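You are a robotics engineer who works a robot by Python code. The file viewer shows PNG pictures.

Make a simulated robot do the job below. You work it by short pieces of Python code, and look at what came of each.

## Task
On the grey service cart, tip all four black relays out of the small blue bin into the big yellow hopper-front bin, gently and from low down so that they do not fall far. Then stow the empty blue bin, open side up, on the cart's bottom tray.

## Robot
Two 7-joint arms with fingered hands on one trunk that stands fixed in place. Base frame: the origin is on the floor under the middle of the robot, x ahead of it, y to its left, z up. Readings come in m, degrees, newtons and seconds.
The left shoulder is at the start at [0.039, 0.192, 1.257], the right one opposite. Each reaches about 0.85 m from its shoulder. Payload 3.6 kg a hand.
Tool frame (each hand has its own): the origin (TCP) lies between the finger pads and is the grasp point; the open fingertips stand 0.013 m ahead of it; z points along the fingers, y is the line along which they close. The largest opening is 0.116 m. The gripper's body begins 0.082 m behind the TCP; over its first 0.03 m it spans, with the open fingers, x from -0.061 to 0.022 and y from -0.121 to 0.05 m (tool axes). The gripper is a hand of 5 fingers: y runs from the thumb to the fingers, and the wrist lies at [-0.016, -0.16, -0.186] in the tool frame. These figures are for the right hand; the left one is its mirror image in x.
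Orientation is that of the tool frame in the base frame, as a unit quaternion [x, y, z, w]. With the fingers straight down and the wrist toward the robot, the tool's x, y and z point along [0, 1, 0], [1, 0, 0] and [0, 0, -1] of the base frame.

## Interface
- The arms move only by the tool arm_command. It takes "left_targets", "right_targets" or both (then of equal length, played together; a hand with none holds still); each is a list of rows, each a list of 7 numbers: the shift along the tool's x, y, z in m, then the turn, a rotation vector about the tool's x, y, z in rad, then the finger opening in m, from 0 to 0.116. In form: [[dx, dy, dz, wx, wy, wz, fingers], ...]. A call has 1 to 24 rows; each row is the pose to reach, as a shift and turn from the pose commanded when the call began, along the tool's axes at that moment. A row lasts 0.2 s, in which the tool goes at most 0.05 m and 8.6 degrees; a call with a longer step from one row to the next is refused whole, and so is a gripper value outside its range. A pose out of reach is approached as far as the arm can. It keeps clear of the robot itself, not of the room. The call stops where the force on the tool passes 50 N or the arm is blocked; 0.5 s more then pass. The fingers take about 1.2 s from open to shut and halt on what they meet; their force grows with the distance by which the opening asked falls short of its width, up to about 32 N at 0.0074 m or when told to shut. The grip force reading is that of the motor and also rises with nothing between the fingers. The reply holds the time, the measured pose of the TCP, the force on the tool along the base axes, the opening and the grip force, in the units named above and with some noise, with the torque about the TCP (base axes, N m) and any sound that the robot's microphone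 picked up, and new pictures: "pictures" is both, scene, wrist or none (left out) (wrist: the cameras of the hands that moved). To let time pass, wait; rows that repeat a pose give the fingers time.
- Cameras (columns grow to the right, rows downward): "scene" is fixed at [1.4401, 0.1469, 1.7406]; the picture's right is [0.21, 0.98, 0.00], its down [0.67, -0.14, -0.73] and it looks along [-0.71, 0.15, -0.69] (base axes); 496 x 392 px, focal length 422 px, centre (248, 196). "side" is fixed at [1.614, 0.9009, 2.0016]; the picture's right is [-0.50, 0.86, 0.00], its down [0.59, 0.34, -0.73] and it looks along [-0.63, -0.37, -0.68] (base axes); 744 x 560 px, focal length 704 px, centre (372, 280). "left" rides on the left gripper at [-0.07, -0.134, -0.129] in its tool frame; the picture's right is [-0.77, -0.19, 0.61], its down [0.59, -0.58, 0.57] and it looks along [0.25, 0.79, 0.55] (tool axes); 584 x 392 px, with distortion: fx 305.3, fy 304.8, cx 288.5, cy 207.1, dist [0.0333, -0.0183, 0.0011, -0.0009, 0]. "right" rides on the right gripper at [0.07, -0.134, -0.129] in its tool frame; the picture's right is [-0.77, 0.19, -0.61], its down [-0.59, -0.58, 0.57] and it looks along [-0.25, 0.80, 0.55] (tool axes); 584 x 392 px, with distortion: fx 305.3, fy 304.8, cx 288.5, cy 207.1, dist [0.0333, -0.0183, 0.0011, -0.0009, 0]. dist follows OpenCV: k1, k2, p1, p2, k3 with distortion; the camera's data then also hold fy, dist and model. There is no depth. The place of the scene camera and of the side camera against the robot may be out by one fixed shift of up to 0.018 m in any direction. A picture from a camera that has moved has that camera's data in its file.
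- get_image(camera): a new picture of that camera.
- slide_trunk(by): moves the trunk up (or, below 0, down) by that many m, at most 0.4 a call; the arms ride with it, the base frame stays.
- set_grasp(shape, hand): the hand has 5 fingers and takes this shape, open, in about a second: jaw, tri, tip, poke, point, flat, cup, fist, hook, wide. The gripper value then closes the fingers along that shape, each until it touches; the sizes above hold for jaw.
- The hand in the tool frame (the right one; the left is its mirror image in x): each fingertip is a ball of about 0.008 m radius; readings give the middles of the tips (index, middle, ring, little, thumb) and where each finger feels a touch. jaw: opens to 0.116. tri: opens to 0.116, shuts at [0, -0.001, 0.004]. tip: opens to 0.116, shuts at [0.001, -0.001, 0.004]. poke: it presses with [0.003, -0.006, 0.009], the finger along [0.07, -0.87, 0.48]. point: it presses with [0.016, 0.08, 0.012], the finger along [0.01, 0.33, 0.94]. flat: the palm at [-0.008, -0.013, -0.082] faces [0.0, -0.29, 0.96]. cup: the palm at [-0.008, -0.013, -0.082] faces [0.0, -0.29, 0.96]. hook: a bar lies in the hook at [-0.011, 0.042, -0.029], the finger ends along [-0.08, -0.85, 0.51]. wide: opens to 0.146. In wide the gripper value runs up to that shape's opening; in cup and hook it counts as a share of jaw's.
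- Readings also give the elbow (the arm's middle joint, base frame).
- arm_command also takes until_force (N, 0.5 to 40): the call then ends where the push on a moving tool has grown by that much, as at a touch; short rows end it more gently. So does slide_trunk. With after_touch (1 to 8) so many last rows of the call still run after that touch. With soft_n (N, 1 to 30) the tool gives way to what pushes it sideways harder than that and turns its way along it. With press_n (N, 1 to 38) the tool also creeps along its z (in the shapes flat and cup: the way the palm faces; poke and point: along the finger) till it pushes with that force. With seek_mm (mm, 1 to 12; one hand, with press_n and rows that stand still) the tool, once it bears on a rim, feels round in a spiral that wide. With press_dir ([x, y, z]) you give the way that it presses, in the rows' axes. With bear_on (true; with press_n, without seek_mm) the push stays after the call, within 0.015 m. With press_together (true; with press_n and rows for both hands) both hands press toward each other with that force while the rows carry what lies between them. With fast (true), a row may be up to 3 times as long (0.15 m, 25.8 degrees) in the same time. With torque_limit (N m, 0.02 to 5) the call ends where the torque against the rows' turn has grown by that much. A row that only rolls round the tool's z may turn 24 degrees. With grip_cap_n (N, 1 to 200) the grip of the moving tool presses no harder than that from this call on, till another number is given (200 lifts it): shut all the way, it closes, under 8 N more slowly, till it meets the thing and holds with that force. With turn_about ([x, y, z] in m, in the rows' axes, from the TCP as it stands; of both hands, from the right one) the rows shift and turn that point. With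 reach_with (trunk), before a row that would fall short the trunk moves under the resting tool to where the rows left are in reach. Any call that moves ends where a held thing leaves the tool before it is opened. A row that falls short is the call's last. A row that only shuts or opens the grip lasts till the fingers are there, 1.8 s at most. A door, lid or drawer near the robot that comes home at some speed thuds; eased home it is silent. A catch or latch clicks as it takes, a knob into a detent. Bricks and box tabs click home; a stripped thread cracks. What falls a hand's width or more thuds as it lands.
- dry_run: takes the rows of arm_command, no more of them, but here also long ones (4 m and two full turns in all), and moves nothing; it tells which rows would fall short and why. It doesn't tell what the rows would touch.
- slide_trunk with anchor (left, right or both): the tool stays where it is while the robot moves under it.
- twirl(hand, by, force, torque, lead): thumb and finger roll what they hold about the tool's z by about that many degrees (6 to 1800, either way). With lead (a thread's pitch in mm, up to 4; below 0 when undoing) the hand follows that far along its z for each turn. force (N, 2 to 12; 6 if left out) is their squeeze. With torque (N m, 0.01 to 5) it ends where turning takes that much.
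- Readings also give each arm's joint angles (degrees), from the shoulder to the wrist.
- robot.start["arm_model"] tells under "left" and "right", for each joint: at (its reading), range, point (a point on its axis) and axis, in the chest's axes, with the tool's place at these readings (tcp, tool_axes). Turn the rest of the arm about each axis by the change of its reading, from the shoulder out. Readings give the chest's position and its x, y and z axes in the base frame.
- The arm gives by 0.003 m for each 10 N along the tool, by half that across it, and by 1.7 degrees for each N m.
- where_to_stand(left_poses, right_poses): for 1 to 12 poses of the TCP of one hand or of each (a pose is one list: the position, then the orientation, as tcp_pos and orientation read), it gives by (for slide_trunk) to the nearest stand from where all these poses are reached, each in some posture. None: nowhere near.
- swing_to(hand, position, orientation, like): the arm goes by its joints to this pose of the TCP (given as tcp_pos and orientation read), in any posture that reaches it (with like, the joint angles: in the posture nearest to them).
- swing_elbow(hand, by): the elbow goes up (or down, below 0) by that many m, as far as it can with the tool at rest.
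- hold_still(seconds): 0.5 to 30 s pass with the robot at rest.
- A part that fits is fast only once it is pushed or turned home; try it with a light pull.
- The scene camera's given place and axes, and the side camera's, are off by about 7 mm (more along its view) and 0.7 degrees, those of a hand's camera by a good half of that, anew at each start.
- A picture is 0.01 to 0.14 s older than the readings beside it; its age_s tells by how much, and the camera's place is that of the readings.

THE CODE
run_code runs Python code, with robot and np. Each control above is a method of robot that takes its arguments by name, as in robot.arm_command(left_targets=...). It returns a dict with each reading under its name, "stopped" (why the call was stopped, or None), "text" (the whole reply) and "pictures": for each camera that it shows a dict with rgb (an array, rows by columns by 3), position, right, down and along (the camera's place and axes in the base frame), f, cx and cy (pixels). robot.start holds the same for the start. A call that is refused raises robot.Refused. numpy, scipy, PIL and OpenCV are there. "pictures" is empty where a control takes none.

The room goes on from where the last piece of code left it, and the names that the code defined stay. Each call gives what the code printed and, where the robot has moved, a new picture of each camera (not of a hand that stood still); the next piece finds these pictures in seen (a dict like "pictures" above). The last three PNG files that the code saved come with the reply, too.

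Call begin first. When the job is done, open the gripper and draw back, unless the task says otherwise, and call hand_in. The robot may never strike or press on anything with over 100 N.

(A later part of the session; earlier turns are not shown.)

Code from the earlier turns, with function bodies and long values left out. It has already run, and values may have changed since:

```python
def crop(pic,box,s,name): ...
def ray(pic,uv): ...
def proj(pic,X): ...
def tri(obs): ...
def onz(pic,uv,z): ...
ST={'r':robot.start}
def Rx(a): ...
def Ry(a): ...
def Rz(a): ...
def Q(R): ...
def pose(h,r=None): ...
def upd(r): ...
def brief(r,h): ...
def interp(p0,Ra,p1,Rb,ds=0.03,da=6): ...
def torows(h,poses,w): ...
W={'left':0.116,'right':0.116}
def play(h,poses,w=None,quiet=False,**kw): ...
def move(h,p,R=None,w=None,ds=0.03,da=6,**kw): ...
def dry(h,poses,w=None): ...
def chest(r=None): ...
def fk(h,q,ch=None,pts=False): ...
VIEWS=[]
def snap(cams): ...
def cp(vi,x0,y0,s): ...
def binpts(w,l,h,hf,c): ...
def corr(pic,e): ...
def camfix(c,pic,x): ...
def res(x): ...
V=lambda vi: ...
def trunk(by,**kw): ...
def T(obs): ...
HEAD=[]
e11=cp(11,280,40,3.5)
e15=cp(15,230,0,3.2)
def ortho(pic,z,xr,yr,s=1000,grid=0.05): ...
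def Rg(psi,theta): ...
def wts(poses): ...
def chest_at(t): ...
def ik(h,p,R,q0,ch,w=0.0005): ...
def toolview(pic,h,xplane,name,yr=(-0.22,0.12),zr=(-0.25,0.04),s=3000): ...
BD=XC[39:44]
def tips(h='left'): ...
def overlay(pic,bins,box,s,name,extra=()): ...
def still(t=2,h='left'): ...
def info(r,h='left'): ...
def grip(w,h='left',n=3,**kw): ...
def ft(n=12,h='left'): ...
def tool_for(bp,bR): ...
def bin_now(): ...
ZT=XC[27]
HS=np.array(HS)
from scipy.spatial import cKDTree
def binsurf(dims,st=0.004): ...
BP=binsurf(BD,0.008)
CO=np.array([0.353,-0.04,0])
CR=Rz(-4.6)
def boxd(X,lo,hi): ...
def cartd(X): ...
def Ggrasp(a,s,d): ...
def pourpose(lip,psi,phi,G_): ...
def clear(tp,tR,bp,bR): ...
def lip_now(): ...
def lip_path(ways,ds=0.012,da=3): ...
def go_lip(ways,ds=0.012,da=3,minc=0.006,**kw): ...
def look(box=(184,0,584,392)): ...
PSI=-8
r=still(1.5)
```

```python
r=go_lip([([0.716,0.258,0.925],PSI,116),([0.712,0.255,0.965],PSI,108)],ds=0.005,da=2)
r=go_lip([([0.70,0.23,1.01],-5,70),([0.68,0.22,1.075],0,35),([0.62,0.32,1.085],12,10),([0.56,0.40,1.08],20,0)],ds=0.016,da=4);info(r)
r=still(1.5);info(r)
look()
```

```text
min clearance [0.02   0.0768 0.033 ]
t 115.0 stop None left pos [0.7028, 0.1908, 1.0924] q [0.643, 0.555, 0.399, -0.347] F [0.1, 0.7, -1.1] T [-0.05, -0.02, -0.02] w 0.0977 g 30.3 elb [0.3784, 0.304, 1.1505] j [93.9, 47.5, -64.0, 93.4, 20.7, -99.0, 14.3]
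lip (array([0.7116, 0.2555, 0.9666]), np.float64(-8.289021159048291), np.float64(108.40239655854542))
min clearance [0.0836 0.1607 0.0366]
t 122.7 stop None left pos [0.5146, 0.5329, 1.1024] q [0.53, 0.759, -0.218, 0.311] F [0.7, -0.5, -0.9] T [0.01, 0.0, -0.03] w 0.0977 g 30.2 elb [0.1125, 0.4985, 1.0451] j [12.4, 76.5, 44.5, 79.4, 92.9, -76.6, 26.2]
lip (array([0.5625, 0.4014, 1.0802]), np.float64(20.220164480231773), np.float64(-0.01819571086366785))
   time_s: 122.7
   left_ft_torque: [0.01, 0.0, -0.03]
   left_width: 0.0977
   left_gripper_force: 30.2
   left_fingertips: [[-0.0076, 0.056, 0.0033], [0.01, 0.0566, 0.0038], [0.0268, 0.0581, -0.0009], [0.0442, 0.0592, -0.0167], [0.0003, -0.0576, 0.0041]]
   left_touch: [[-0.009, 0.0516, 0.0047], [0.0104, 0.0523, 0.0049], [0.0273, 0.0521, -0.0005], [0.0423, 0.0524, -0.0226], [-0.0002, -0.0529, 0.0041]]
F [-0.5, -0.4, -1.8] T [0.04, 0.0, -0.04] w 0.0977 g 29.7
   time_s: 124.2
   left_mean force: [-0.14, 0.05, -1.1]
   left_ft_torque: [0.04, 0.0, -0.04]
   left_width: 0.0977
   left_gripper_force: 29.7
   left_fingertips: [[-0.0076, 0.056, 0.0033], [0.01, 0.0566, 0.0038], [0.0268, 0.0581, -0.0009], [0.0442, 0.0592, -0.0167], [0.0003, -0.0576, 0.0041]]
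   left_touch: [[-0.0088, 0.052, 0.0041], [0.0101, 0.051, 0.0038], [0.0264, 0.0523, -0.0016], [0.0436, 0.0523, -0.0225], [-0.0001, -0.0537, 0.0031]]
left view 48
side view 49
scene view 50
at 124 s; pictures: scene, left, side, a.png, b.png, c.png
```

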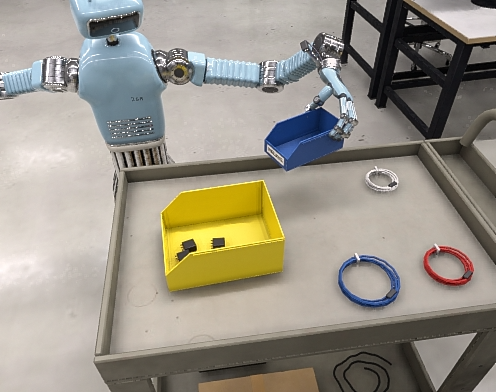

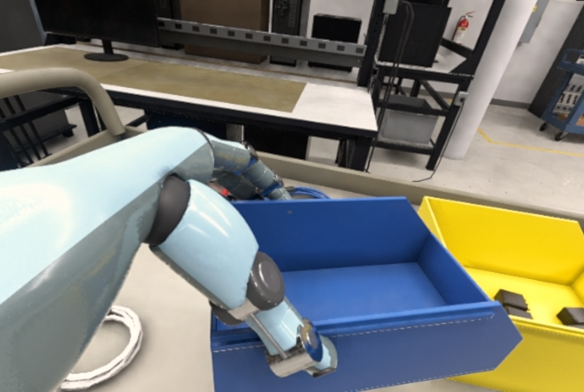

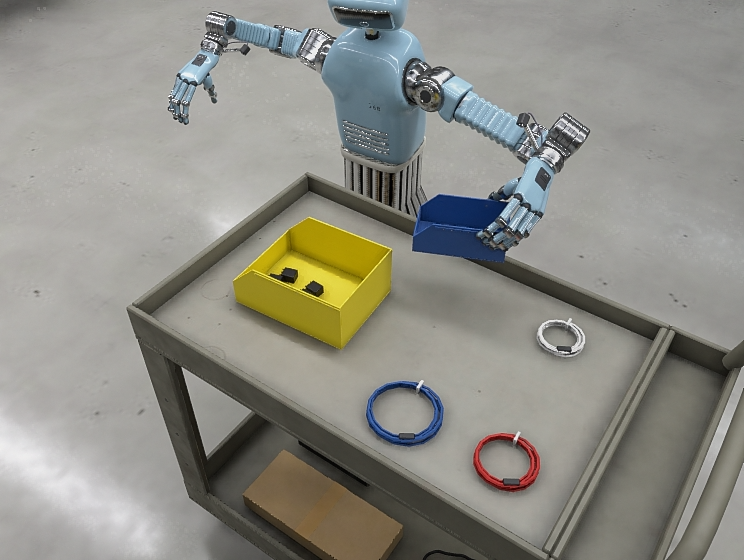

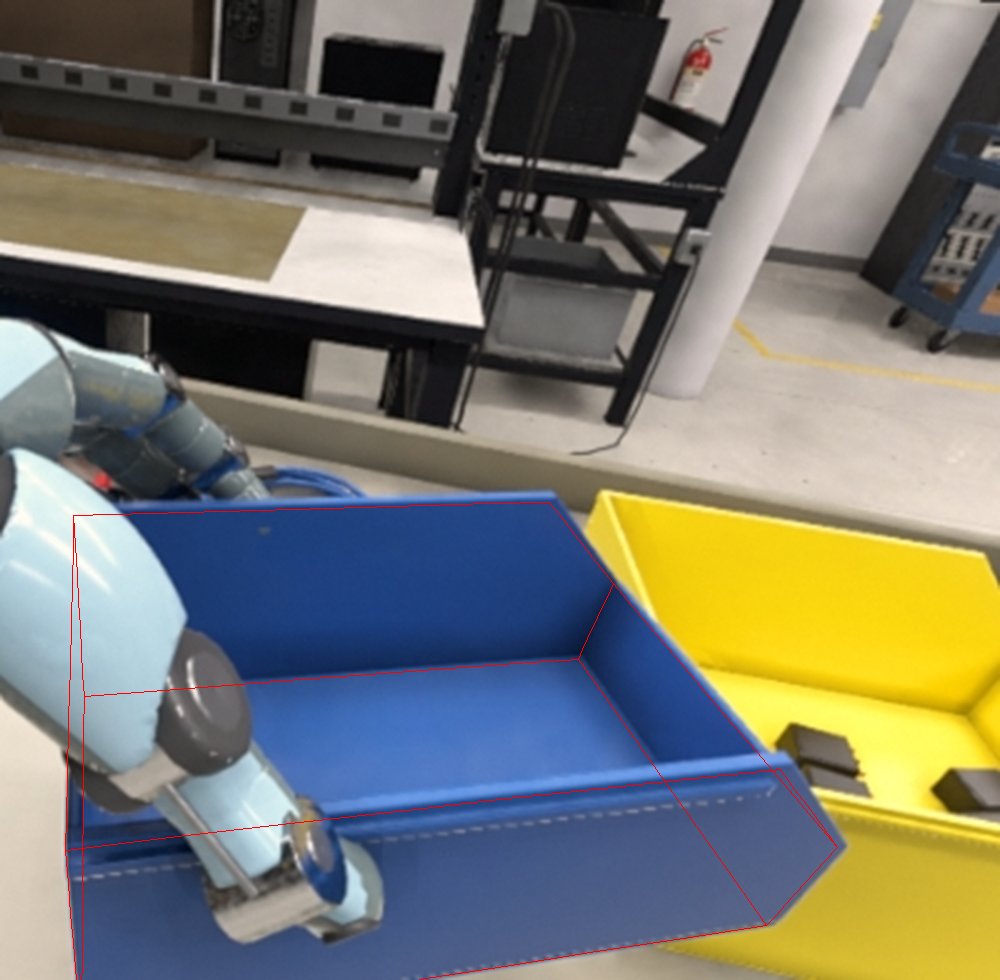

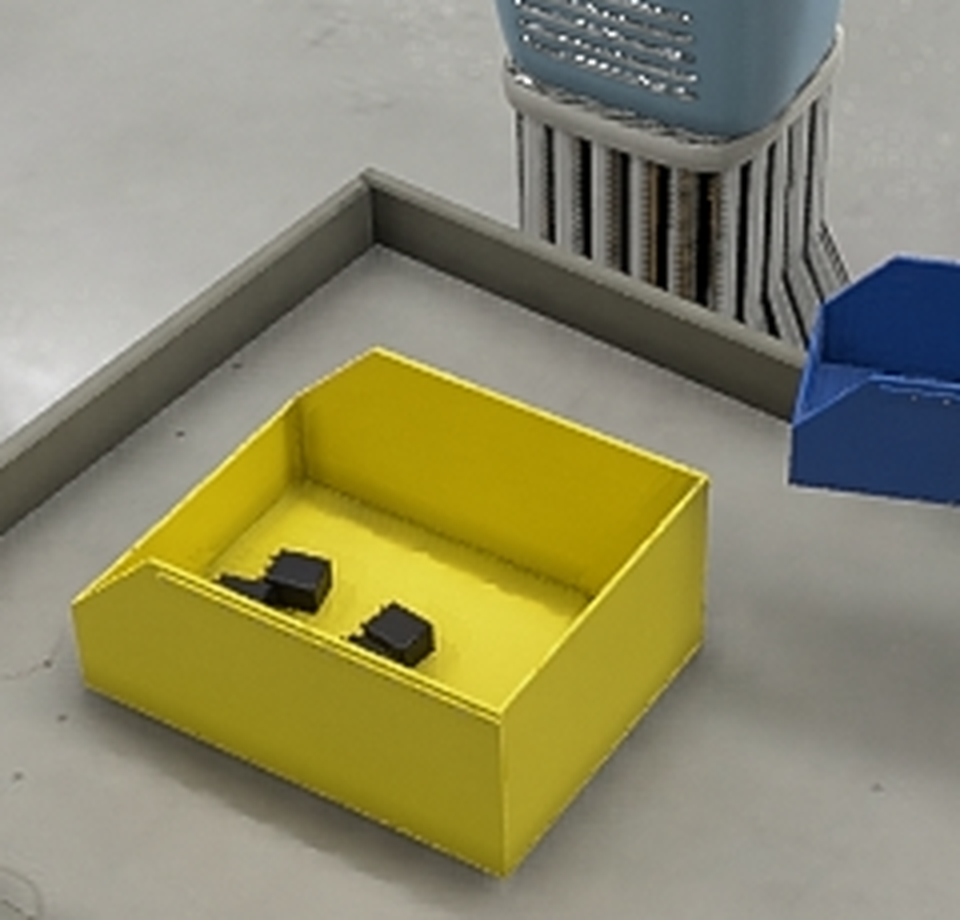

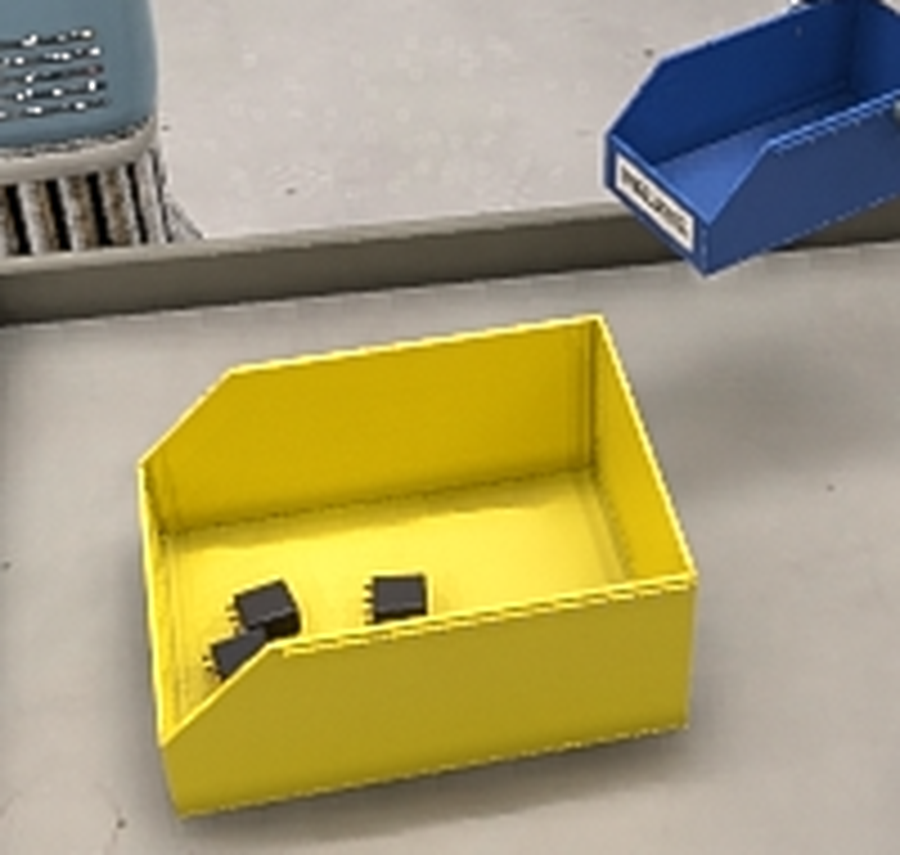

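```python
ZB=0.167
tc=lambda X:(np.array(X)-CO)@CR
print(tc([0.497,0.368,0.2]),tc([0.691,0.358,0.26]),onz(V(15),e15(955,408)[1],0.263),tc(onz(V(15),e15(955,408)[1],0.263)),onz(V(15),e15(600,720)[1],0.263),tc([0.77,0.513,0.22]))
for uv in [(1000,885),(240,1070)]:print(tc(onz(V(11),e11(*uv)[1],0.245)))
OBST={'top':((0,0,0.78),(0.62,1.15,ZT)),'toprim':((0,0,0.78),(0.02,1.15,0.935)),'rim':((0,0,0.14),(0.024,0.96,0.248)),'legR':((0,0,0.1),(0.07,0.07,0.8)),'legL':((0,0.88,0.1),(0.07,0.97,0.8)),
'load':((0.095,0.14,0.16),(0.315,0.425,0.268)),'drivers':((0.15,0.12,0.26),(0.27,0.35,0.29)),'carton':((0.368,0.15,0.16),(0.56,0.59,0.222))}
th=np.linspace(0,2*np.pi,80);COIL=np.stack([0.57+0.088*np.cos(th),0.665+0.088*np.sin(th),np.full(80,0.178)],1);CT=cKDTree(COIL)
def clear2(tp,tR,bp=None,bR=None,q=None,ch=None,openx=0):
    H=HS.copy()
    if openx:
        m=H[:,2]>-0.065;H[m,1]+=np.sign(H[m,1])*openx
    X=H[:,:3]@tR.T+tp;rad=H[:,3]
    if bp is not None:X=np.r_[X,BP@bR.T+bp];rad=np.r_[rad,np.zeros(len(BP))]
    if q is not None:
        pts=fk('left',q,ch,pts=True)[2];arm=np.r_[np.linspace(pts[1],pts[3],10),np.linspace(pts[3],pts[5],10)]
        X=np.r_[X,arm];rad=np.r_[rad,np.full(20,0.055)]
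    d={k:round(float((boxd(X,*b)-rad).min()),3) for k,b in OBST.items()};d['coil']=round(float((CT.query(X)[0]-rad-0.01).min()),3)
    return dict(sorted(d.items(),key=lambda kv:kv[1])[:4])
qb=np.array([30,20,20,50,30,-40,0.])
for psi in(55,65,75,85):
  for cx,cy in((0.59,0.475),(0.61,0.475),(0.63,0.475)):
    bp=np.array([cx,cy,ZB]);bR=Rz(psi);tp,tR=tool_for(bp,bR)
    q,e=ik('left',tp,tR,qb,chest_at(-0.41))
    print(psi,cx,cy,tp.round(3),q.round(0),round(e,4),clear2(tp,tR,bp,bR,q,chest_at(-0.41),0.012))
```

```text
[0.1108 0.4182 0.2   ] [0.305  0.4238 0.26  ] [0.48   0.1133 0.263 ] [0.1143 0.163  0.263 ] [0.5012 0.3679 0.263 ] [0.3713 0.5847 0.22  ]
[0.0011 0.4567 0.245 ]
[0.0056 0.8846 0.245 ]
55 0.59 0.475 [0.553 0.501 0.228] [22. 34. -1. 45. 41. 17. 58.] 0.0 {'coil': -0.0, 'load': 0.015, 'rim': 0.017, 'carton': 0.065}
55 0.61 0.475 [0.573 0.501 0.228] [26. 34. -2. 41. 40. 17. 59.] 0.0 {'coil': -0.004, 'load': 0.016, 'rim': 0.02, 'carton': 0.045}
55 0.63 0.475 [0.593 0.501 0.228] [30. 34. -3. 36. 38. 18. 62.] 0.0 {'coil': -0.004, 'load': 0.018, 'carton': 0.025, 'rim': 0.032}
65 0.59 0.475 [0.549 0.495 0.228] [22. 19. 22. 54. 48.  8. 31.] 0.0 {'coil': 0.009, 'rim': 0.013, 'load': 0.026, 'carton': 0.066}
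65 0.61 0.475 [0.569 0.495 0.228] [25. 20. 23. 50. 47.  8. 31.] 0.0 {'coil': 0.008, 'rim': 0.02, 'load': 0.027, 'carton': 0.046}
65 0.63 0.475 [0.589 0.495 0.228] [29. 21. 23. 47. 46.  9. 31.] 0.0 {'coil': 0.005, 'carton': 0.026, 'load': 0.029, 'rim': 0.031}
75 0.59 0.475 [0.546 0.487 0.228] [29.  4. 46. 59. 44.  4. 14.] 0.0 {'rim': 0.012, 'coil': 0.013, 'load': 0.033, 'carton': 0.07}
75 0.61 0.475 [0.566 0.487 0.228] [32.  5. 47. 56. 44.  4. 13.] 0.0 {'coil': 0.011, 'rim': 0.022, 'load': 0.035, 'carton': 0.051}
75 0.63 0.475 [0.586 0.487 0.228] [35.  7. 48. 52. 43.  5. 12.] 0.0 {'coil': 0.012, 'carton': 0.031, 'rim': 0.035, 'load': 0.037}
85 0.59 0.475 [0.545 0.479 0.228] [38. -5. 64. 61. 41.  6.  3.] 0.0 {'rim': 0.014, 'coil': 0.021, 'load': 0.022, 'drivers': 0.078}
85 0.61 0.475 [0.565 0.479 0.228] [41. -3. 65. 57. 42.  7.  2.] 0.0 {'coil': 0.018, 'load': 0.024, 'rim': 0.028, 'carton': 0.058}
85 0.63 0.475 [0.585 0.479 0.228] [44. -1. 65. 53. 43.  9. -0.] 0.0 {'coil': 0.017, 'load': 0.025, 'carton': 0.038, 'rim': 0.043}
at 124 s; pictures: none, as the robot has not moved
```

```python
def bin_path(ways,ds=0.02,da=4):
    bp,bR,_=bin_now();out=[]
    for p,psi in ways:
        for b,R in interp(bp,bR,np.array(p,float),Rz(psi),ds,da):out.append(tool_for(b,R)+(b,R))
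        bp,bR=np.array(p,float),Rz(psi)
    return out
def check(path,ch=None):
    q=np.array(ST['r']['left_joint angles']);ch=ch or chest();best={}
    for x in path:
        q,e=ik('left',x[0],x[1],q,ch)
        for k,v in clear2(*x,q,ch).items():best[k]=min(best.get(k,9),v)
    print('clear',dict(sorted(best.items(),key=lambda kv:kv[1])[:5]),'q end',q.round(0),round(e,4));return min(best.values())
def go_bin(ways,ds=0.02,da=4,minc=0.02,**kw):
    path=bin_path(ways,ds,da);assert check(path)>minc
    d=robot.dry_run(left_targets=torows('left',[x[:2] for x in path[::-max(1,-(-len(path)//23))][::-1]],W['left']))['text'].split('\n')[0];print(d)
    assert 'every row is in reach' in d
    r=play('left',[x[:2] for x in path],**kw);print('bin',bin_now()[0],lip_now()[1:]);return r
r=go_bin([([0.25,0.55,1.02],15)]);info(r)
```

```text
clear {'toprim': 0.09, 'top': 0.14, 'legL': 0.309, 'legR': 0.39} q end [ -15.   64.   93.   76.  101. -110.    7.] 0.0
every row is in reach
t 127.6 stop None left pos [0.2356, 0.5956, 1.0792] q [0.562, 0.734, -0.23, 0.303] F [-0.2, 0.7, -0.8] T [0.06, 0.02, 0.01] w 0.0982 g 30.6 elb [-0.0495, 0.4731, 1.0283] j [-27.5, 62.8, 89.7, 76.4, 111.4, -100.4, 3.5]
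bin [0.2473 0.5518 1.0183] (np.float64(15.290948235867688), np.float64(-0.13914468765519392))
   time_s: 127.6
   left_ft_torque: [0.06, 0.02, 0.01]
   left_width: 0.0982
   left_gripper_force: 30.6
   left_fingertips: [[-0.0076, 0.056, 0.0033], [0.0097, 0.0569, 0.004], [0.026, 0.0574, -0.001], [0.0441, 0.0604, -0.0179], [0.0003, -0.0576, 0.0041]]
   left_touch: [[-0.0082, 0.0515, 0.0036], [0.0088, 0.0521, 0.0038], [0.0276, 0.0522, -0.0014], [0.0441, 0.0525, -0.0219], [-0.0002, -0.0535, 0.0039]]
at 128 s; pictures: scene, left, side
```

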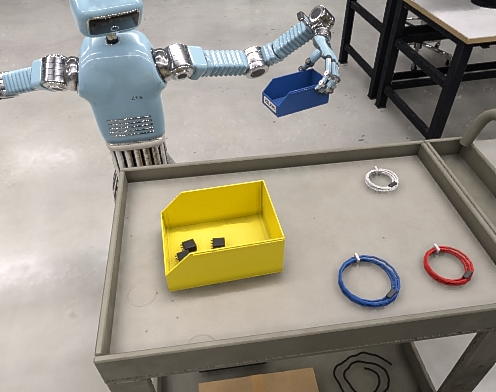

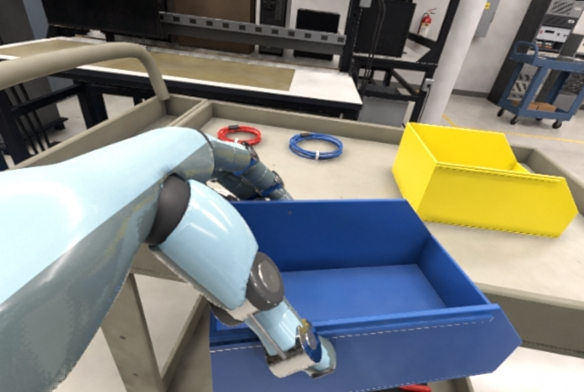

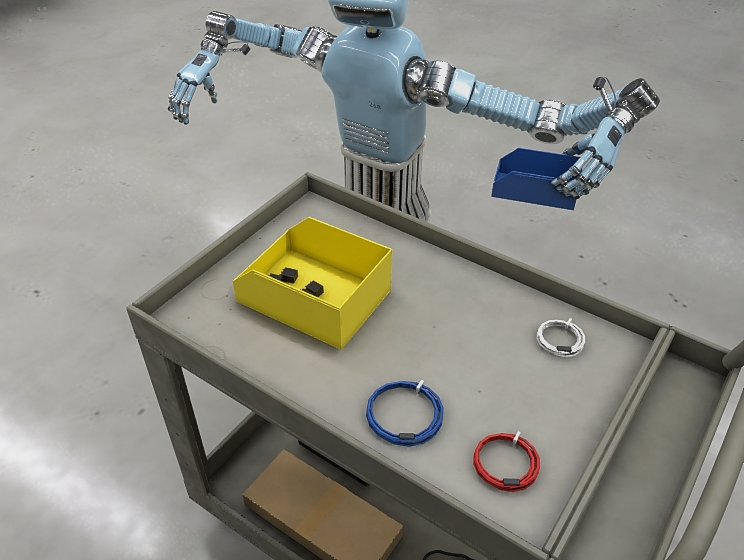

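```python
r=trunk(-0.18);print(bin_now()[0])
r=go_bin([([0.25,0.50,0.50],30)]);info(r)
snap(['left'])
```

```text
trunk None [0.1154, 0.0003, 0.9277] [[0.9247, -0.0001, -0.3808], [0.0, 1.0, -0.0003], [0.3808, 0.0003, 0.9247]] [-0.119, 0.643]
t 130.2 stop None left pos [0.2363, 0.5947, 0.9007] q [0.565, 0.732, -0.234, 0.302] F [0.9, -0.3, -0.7] T [0.06, -0.01, -0.02] w 0.0982 g 30.1 elb [-0.0088, 0.4647, 0.8502] j [-23.9, 57.9, 102.5, 74.0, 114.3, -107.5, 0.8]
t 130.2 stop None right pos [0.2972, -0.4495, 0.7805] q [0.707, 0.707, -0.003, 0.002] F [-0.2, 0.4, -0.2] T [-0.02, 0.07, 0.05] w 0.1157 g 0.0 elb [-0.1093, -0.382, 0.8393] j [-39.9, 36.9, 83.7, 136.7, 99.6, -69.1, -11.6]
[0.2473 0.5505 0.8399]
clear {'top': 0.065, 'toprim': 0.065, 'legL': 0.217, 'legR': 0.249} q end [ -6.  14.  85.  88.  91. -89. -26.] 0.0
every row is in reach
t 134.3 stop None left pos [0.2309, 0.5399, 0.5611] q [0.463, 0.802, -0.188, 0.329] F [0.8, 0.3, -1.2] T [0.06, 0.05, -0.03] w 0.0982 g 29.9 elb [-0.0355, 0.2992, 0.6748] j [-12.0, 15.1, 77.9, 88.8, 97.2, -81.9, -25.9]
bin [0.2533 0.5008 0.5   ] (np.float64(30.178482997557456), np.float64(0.08765774737279387))
   time_s: 134.3
   left_ft_torque: [0.06, 0.05, -0.03]
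   left_width: 0.0982
   left_gripper_force: 29.9
   left_fingertips: [[-0.009, 0.0576, 0.004], [0.0098, 0.0568, 0.0047], [0.0277, 0.0568, 0.0004], [0.0444, 0.0594, -0.0168], [-0.0015, -0.059, 0.0041]]
   left_touch: [[-0.0094, 0.0519, 0.0046], [0.01, 0.052, 0.0041], [0.0274, 0.0521, -0.0011], [0.044, 0.0522, -0.0221], [-0.0012, -0.0524, 0.0041]]
left view 51
at 134 s; pictures: scene, right, left, side
```

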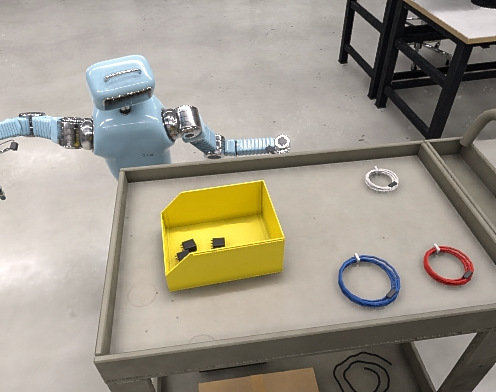

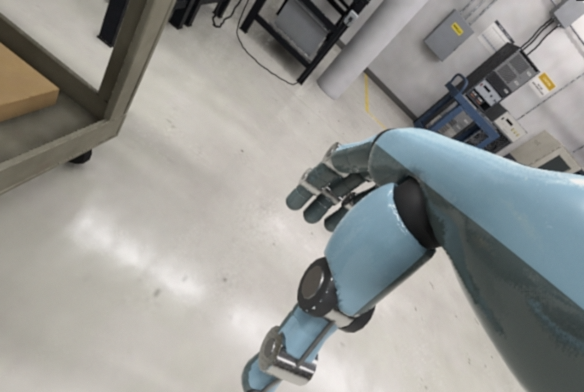

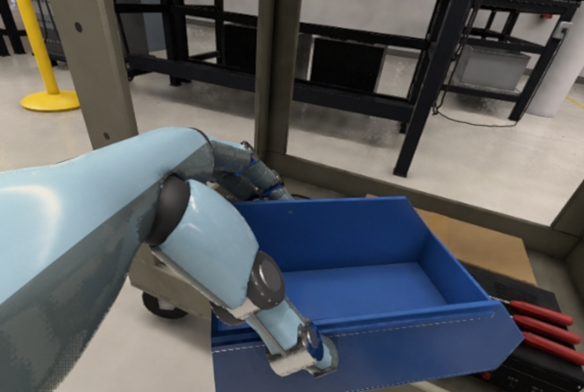

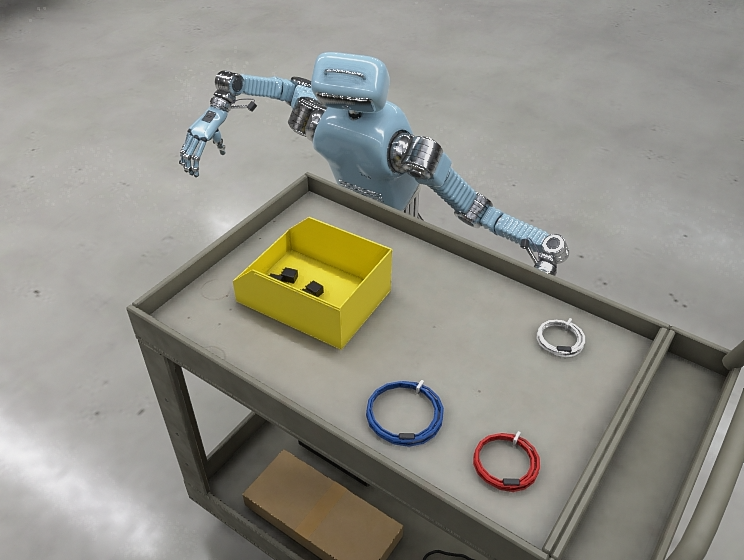

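```python
r=trunk(-0.06)
c,C=chest()
for h_ in HEAD[:4]:X=c+C@h_;print(X,round(float(cartd(X)),3))
WAY=[([0.42,0.50,0.37],60),([0.62,0.468,0.30],80),([0.62,0.468,ZB],80)]
path=bin_path(WAY);check(path)
dry('left',[x[:2] for x in path[::-2][::-1]])
snap(['side','scene']);n=len(VIEWS)
crop(VIEWS[n-2][1],(270,60,460,250),5,'a.png')
```

```text
trunk None [0.1412, -0.0004, 0.866] [[0.8828, 0.0, -0.4697], [-0.0001, 1.0, 0.0], [0.4697, 0.0, 0.8828]] [-0.059, 0.703]
t 135.6 stop None left pos [0.2274, 0.5389, 0.5028] q [0.462, 0.803, -0.187, 0.328] F [-0.1, -0.1, -1.0] T [0.04, 0.01, 0.02] w 0.0982 g 29.9 elb [-0.0504, 0.3027, 0.6485] j [-16.2, 15.8, 72.1, 86.9, 107.6, -76.0, -30.6]
t 135.6 stop None right pos [0.298, -0.4501, 0.7186] q [0.708, 0.706, -0.003, 0.002] F [0.8, -0.1, 0.2] T [0.03, -0.03, 0.0] w 0.1157 g 0.0 elb [-0.1061, -0.3562, 0.7953] j [-40.9, 31.2, 86.8, 136.8, 105.6, -66.3, -17.8]
[ 0.3302 -0.0397  1.0523] 0.119
[0.2817 0.0942 1.0507] 0.142
[ 0.28   -0.0523  0.9984] 0.097
[0.251  0.0864 1.0106] 0.135
clear {'coil': 0.027, 'rim': 0.032, 'load': 0.035, 'carton': 0.043, 'legR': 0.076} q end [40.  4. 59. 44. 19. 12. 27.] 0.0
every row is in reach
left fingertips at the last pose, as now bent (base frame): [[0.595, 0.53, 0.229], [0.582, 0.532, 0.216], [0.566, 0.535, 0.206], [0.544, 0.543, 0.207], [0.568, 0.418, 0.223]]
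side view 52
scene view 53
at 136 s; pictures: scene, right, left, side, a.png
```

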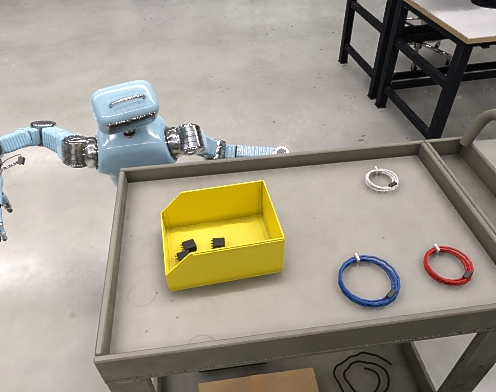

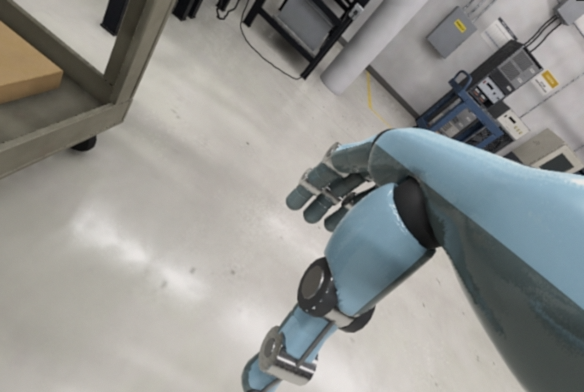

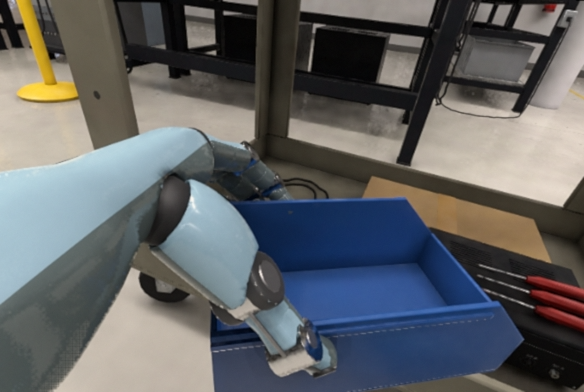

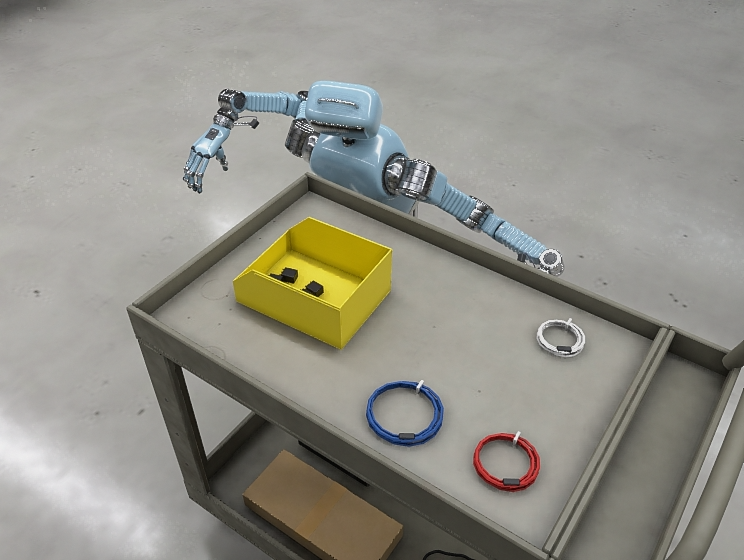

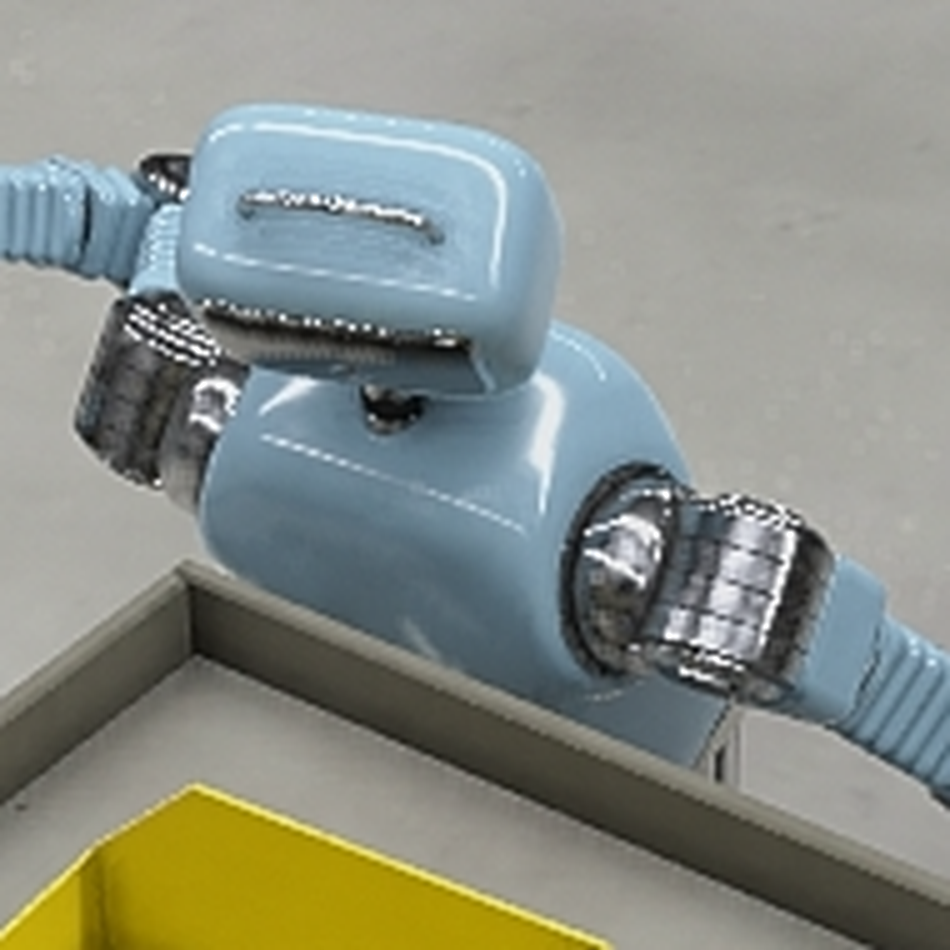

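```python
r=go_bin(WAY[:1],ds=0.016,da=3.5)
if not r['stopped']:r=go_bin(WAY[1:2],ds=0.014,da=3)
info(r);print(r['chest position'])
snap(['left'])
def boxpts(lo,hi):return [CO+CR@np.array([x,y,z]) for x in(lo[0],hi[0]) for y in(lo[1],hi[1]) for z in(ZB,hi[2])]
overlay(V(len(VIEWS)-1),[bin_now(),(np.array([0.62,0.468,ZB]),Rz(80),BD)],(0,0,584,392),2.2,'a.png',boxpts(*OBST['load'])+boxpts(*OBST['carton']))
```

```text
clear {'load': 0.107, 'rim': 0.122, 'drivers': 0.147, 'top': 0.157, 'toprim': 0.158} q end [  2.  -2.  62. 107.  63. -42.   4.] 0.0
every row is in reach
t 139.0 stop None left pos [0.3835, 0.5209, 0.4265] q [0.243, 0.894, -0.1, 0.364] F [-0.1, 0.0, -0.9] T [0.01, 0.04, 0.03] w 0.0982 g 30.4 elb [0.0293, 0.2111, 0.5743] j [0.6, -1.3, 59.4, 106.5, 63.8, -40.1, 4.4]
bin [0.422  0.4977 0.3653] (np.float64(59.64535010365278), np.float64(0.25729460787727365))
clear {'load': 0.053, 'legR': 0.079, 'rim': 0.08, 'carton': 0.089, 'top': 0.113} q end [ 46. -14.  75.  90.   8. -20.  21.] 0.0
every row is in reach
t 145.0 stop None left pos [0.5756, 0.4772, 0.3649] q [0.081, 0.922, -0.035, 0.377] F [0.0, -0.4, -1.2] T [-0.01, 0.06, 0.02] w 0.0981 g 29.8 elb [0.1362, 0.2609, 0.5491] j [17.4, 12.3, 21.1, 89.6, -36.7, -36.9, 113.7]
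bin [0.6199 0.4687 0.3038] (np.float64(79.97949542385811), np.float64(0.09898854993342711))
   time_s: 145.0
   left_ft_torque: [-0.01, 0.06, 0.02]
   left_width: 0.0981
   left_gripper_force: 29.8
   left_fingertips: [[-0.0083, 0.0553, 0.0035], [0.0101, 0.0578, 0.0029], [0.0268, 0.0572, 0.0], [0.0434, 0.0618, -0.0172], [0.0004, -0.0582, 0.0041]]
   left_touch: [[-0.0079, 0.0513, 0.0033], [0.0102, 0.0526, 0.0041], [0.0271, 0.0528, -0.0005], [0.0432, 0.0518, -0.0221], [-0.0001, -0.0533, 0.0036]]
[0.1415, -0.0004, 0.8657]
left view 54
at 145 s; pictures: scene, left, side, a.png
```

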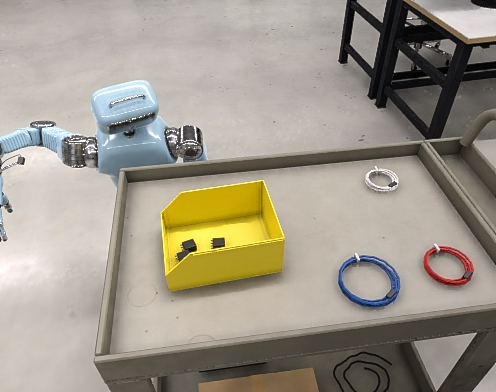

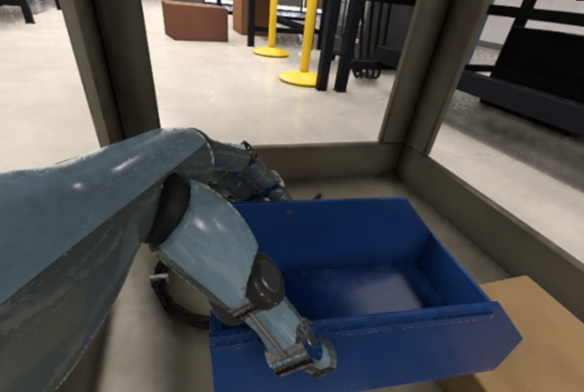

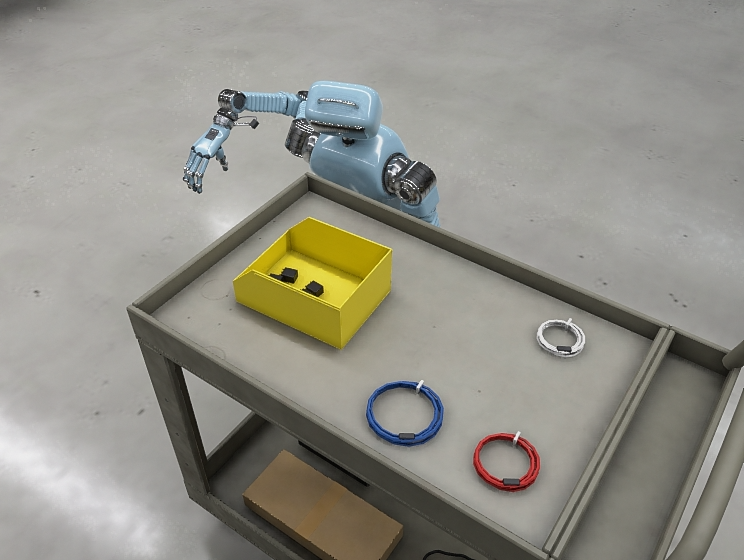

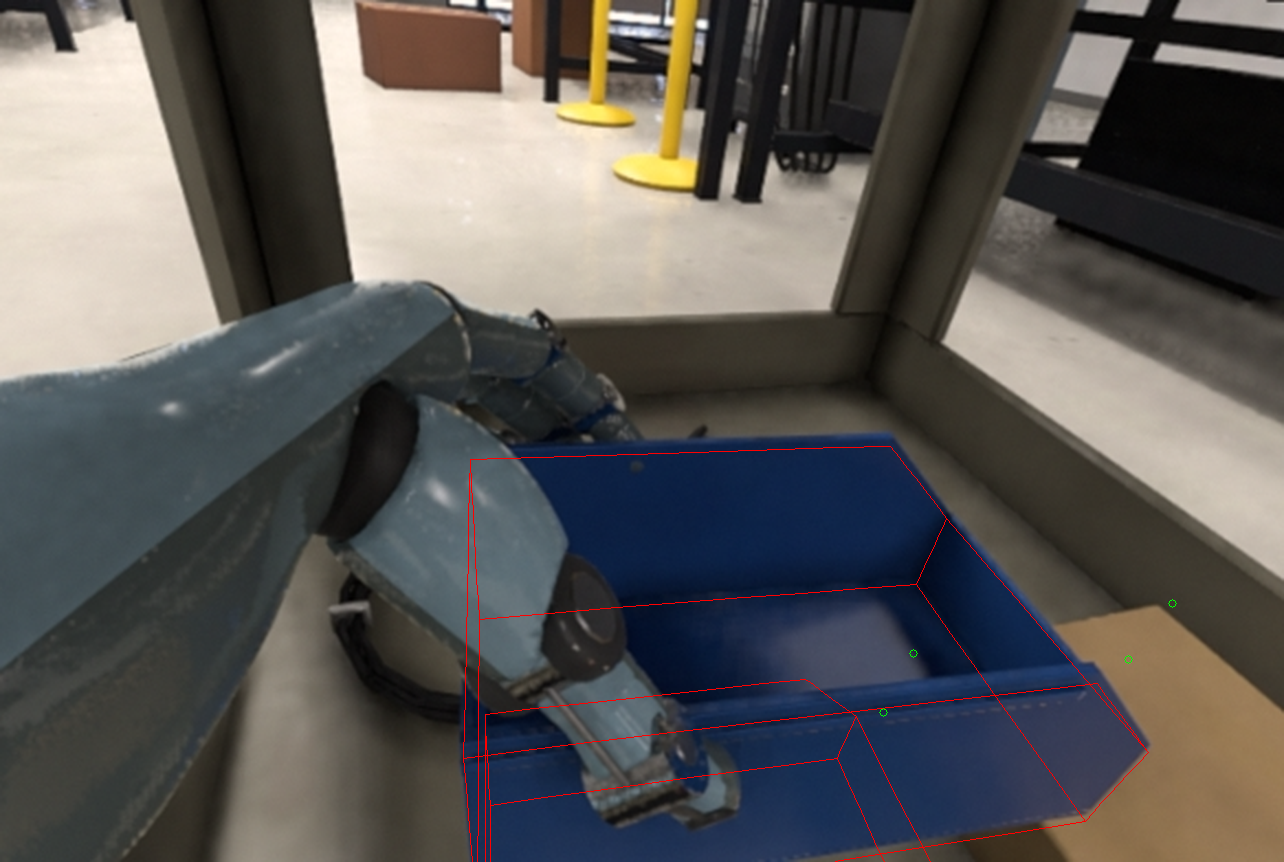

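```python
path=bin_path([([0.62,0.468,ZB-0.005],80)]);check(path);dry('left',[x[:2] for x in path])
r=go_bin([([0.62,0.468,ZB+0.025],80)],ds=0.005,until_force=4,minc=0.015);info(r);print(r['chest position'])
snap(['left'])
overlay(V(len(VIEWS)-1),[(np.array([0.62,0.468,ZB]),Rz(80),BD)],(0,0,584,392),2.2,'a.png',boxpts(*OBST['load'])+boxpts(*OBST['carton']))
```

```text
clear {'coil': 0.023, 'rim': 0.028, 'load': 0.032, 'carton': 0.043} q end [ 31.  14.  21.  44. -90. -23. 171.] 0.0056
every row is in reach
left fingertips at the last pose, as now bent (base frame): [[0.593, 0.532, 0.225], [0.581, 0.535, 0.213], [0.566, 0.538, 0.203], [0.543, 0.546, 0.203], [0.568, 0.421, 0.219]]
clear {'load': 0.035, 'coil': 0.038, 'carton': 0.043, 'rim': 0.052} q end [ 28.  10.  28.  56. -83. -20. 155.] 0.0
every row is in reach
t 150.1 stop None left pos [0.5748, 0.4774, 0.2533] q [0.081, 0.921, -0.035, 0.38] F [0.2, 0.5, -0.6] T [0.03, 0.05, 0.0] w 0.0981 g 29.9 elb [0.195, 0.2608, 0.548] j [26.9, 12.9, 21.4, 55.6, -78.4, -23.5, 158.3]
bin [0.6195 0.4688 0.1925] (np.float64(79.98092345031773), np.float64(-0.26114840615611973))
   time_s: 150.1
   left_ft_torque: [0.03, 0.05, 0.0]
   left_width: 0.0981
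   left_gripper_force: 29.9
   left_fingertips: [[-0.0083, 0.0553, 0.0035], [0.0085, 0.0565, 0.0039], [0.0284, 0.0585, -0.0005], [0.0446, 0.0621, -0.0165], [0.0004, -0.0582, 0.0041]]
   left_touch: [[-0.0084, 0.0524, 0.0041], [0.0086, 0.0517, 0.0032], [0.0283, 0.0518, -0.0006], [0.0432, 0.0522, -0.0241], [-0.0001, -0.0528, 0.0033]]
[0.1414, -0.0004, 0.8661]
left view 55
code19:4: RuntimeWarning: invalid value encountered in cast
  f=lambda X:((proj(pic,X)+0.5-np.array(box[:2]))*s).astype(np.int32)
at 150 s; pictures: scene, left, side, a.png
```

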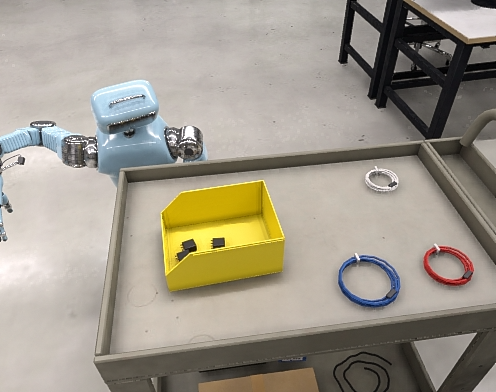

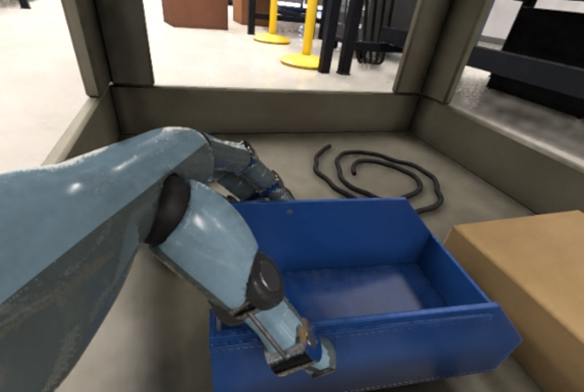

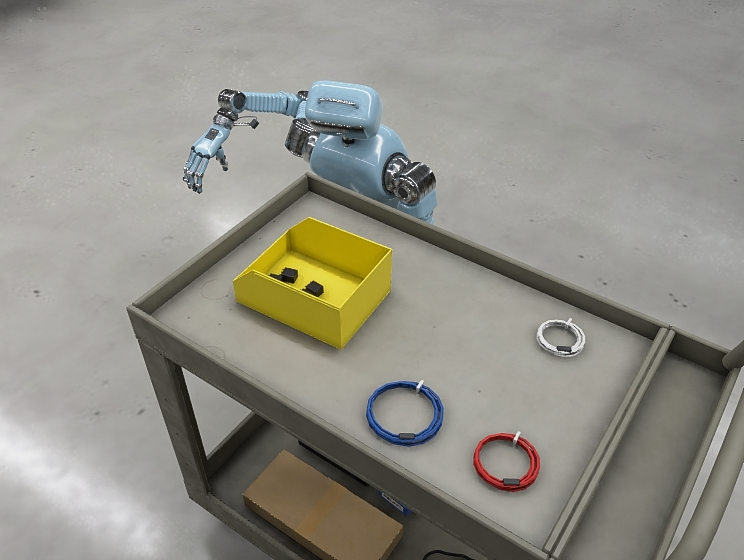

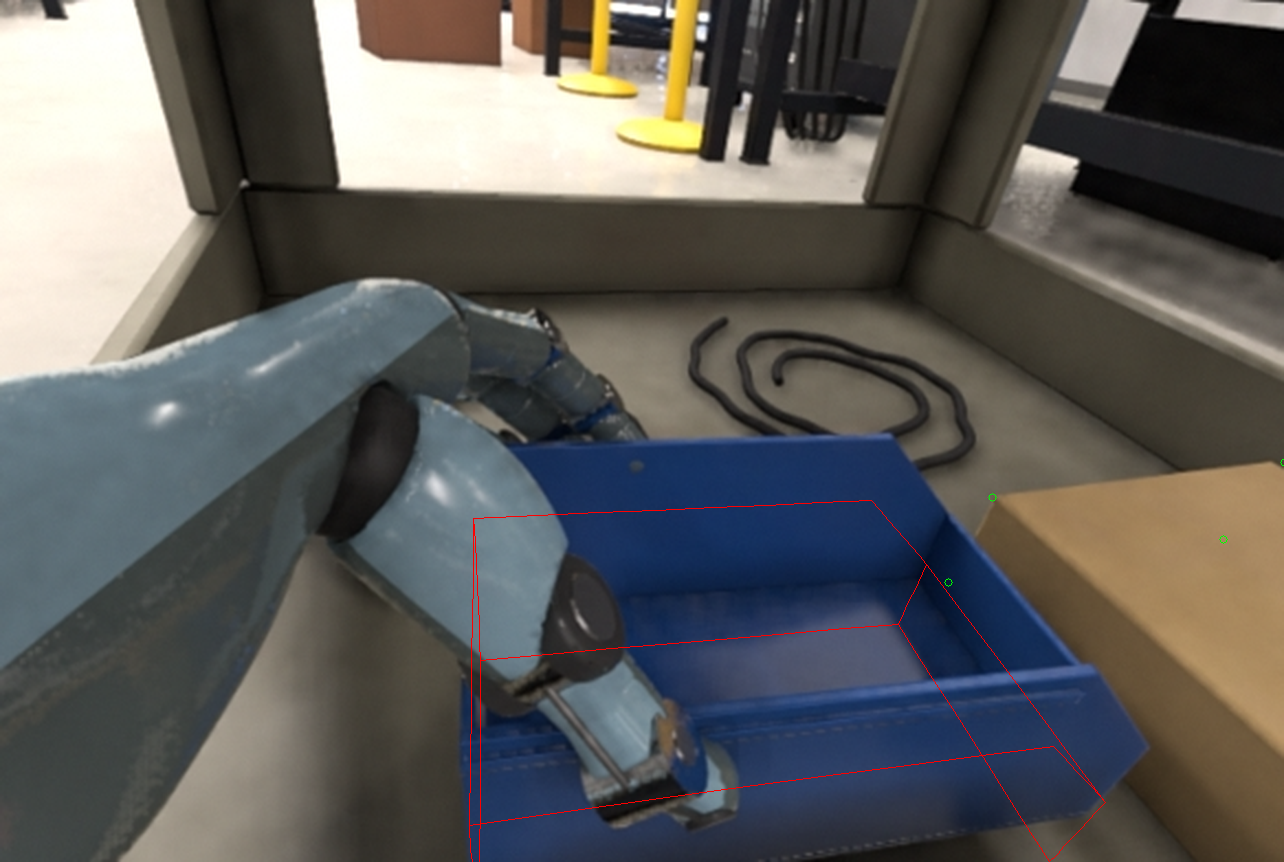

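```python
r=trunk(-0.015,until_force=3);print(bin_now()[0])
if not r['stopped']:
    b=bin_now()[0]
    r=go_bin([([b[0],b[1],ZB-0.012],80)],ds=0.0015,until_force=2.5,minc=0.008);info(r)
r=still(1.5);info(r);print(bin_now()[0],lip_now()[1:])
```

```text
trunk None [0.1471, -0.0003, 0.8534] [[0.8723, 0.0, -0.4889], [0.0, 1.0, 0.0], [0.4889, 0.0, 0.8723]] [-0.044, 0.718]
t 151.6 stop None left pos [0.5756, 0.4794, 0.2369] q [0.081, 0.921, -0.035, 0.38] F [0.2, 0.1, -1.5] T [0.0, 0.02, 0.0] w 0.0981 g 30.2 elb [0.1914, 0.2615, 0.5397] j [27.3, 13.5, 20.7, 55.6, -78.8, -23.8, 159.9]
t 151.6 stop None right pos [0.2982, -0.4491, 0.7037] q [0.708, 0.706, -0.004, 0.001] F [0.0, 0.4, -0.3] T [-0.02, 0.0, 0.0] w 0.1157 g 0.0 elb [-0.1078, -0.3501, 0.7878] j [-41.1, 29.8, 86.9, 136.8, 106.6, -65.5, -19.3]
[0.6203 0.4708 0.1761]
clear {'coil': 0.016, 'rim': 0.024, 'load': 0.027, 'carton': 0.043} q end [ 31.  14.  22.  47. -90. -23. 171.] 0.0026
every row is in reach
t 154.0 stop stopped in row 10 (left hand): the force on the tool changed by as much as was asked; the commanded pose now lies on the row's line, as far along as the tool got left pos [0.577, 0.4792, 0.2268] q [0.083, 0.921, -0.032, 0.379] F [0.1, -0.7, 1.0] T [-0.13, 0.13, -0.03] w 0.0981 g 30.0 elb [0.2044, 0.2652, 0.5376] j [28.9, 14.6, 19.2, 51.4, -83.6, -24.5, 166.6]
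bin [0.6216 0.471  0.1659] (np.float64(79.8964718929394), np.float64(-0.1204140470492796))
   time_s: 154.0
   left_ft_torque: [-0.13, 0.13, -0.03]
   left_width: 0.0981
   left_gripper_force: 30.0
   left_fingertips: [[-0.0087, 0.0566, 0.0043], [0.0099, 0.0571, 0.0045], [0.0275, 0.0573, -0.0006], [0.0432, 0.0642, -0.0185], [-0.0011, -0.0571, 0.0049]]
   left_touch: [[-0.0097, 0.0522, 0.0035], [0.0096, 0.0522, 0.0043], [0.0283, 0.0517, -0.0011], [0.041, 0.0523, -0.0237], [-0.0015, -0.0535, 0.0041]]
   stopped in row 10 (left hand): the force on the tool changed by as much as was asked; the commanded pose now lies on the row's line, as far along as the tool got
F [0.1, 0.1, -0.2] T [-0.09, 0.07, 0.04] w 0.0981 g 30.5
   time_s: 155.5
   left_mean force: [0.06, -0.29, 0.36]
   left_ft_torque: [-0.09, 0.07, 0.04]
   left_width: 0.0981
   left_gripper_force: 30.5
   left_fingertips: [[-0.0087, 0.0566, 0.0043], [0.0099, 0.0571, 0.0045], [0.0269, 0.0567, -0.0013], [0.0432, 0.0642, -0.0185], [0.0009, -0.0579, 0.0037]]
   left_touch: [[-0.0083, 0.0517, 0.0042], [0.0103, 0.0523, 0.0038], [0.0274, 0.0521, -0.0008], [0.0425, 0.0524, -0.0238], [0.0007, -0.0529, 0.0048]]
[0.6211 0.4693 0.1665] (np.float64(80.00205343309966), np.float64(-0.12438399879793693))
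at 156 s; pictures: scene, right, left, side
```

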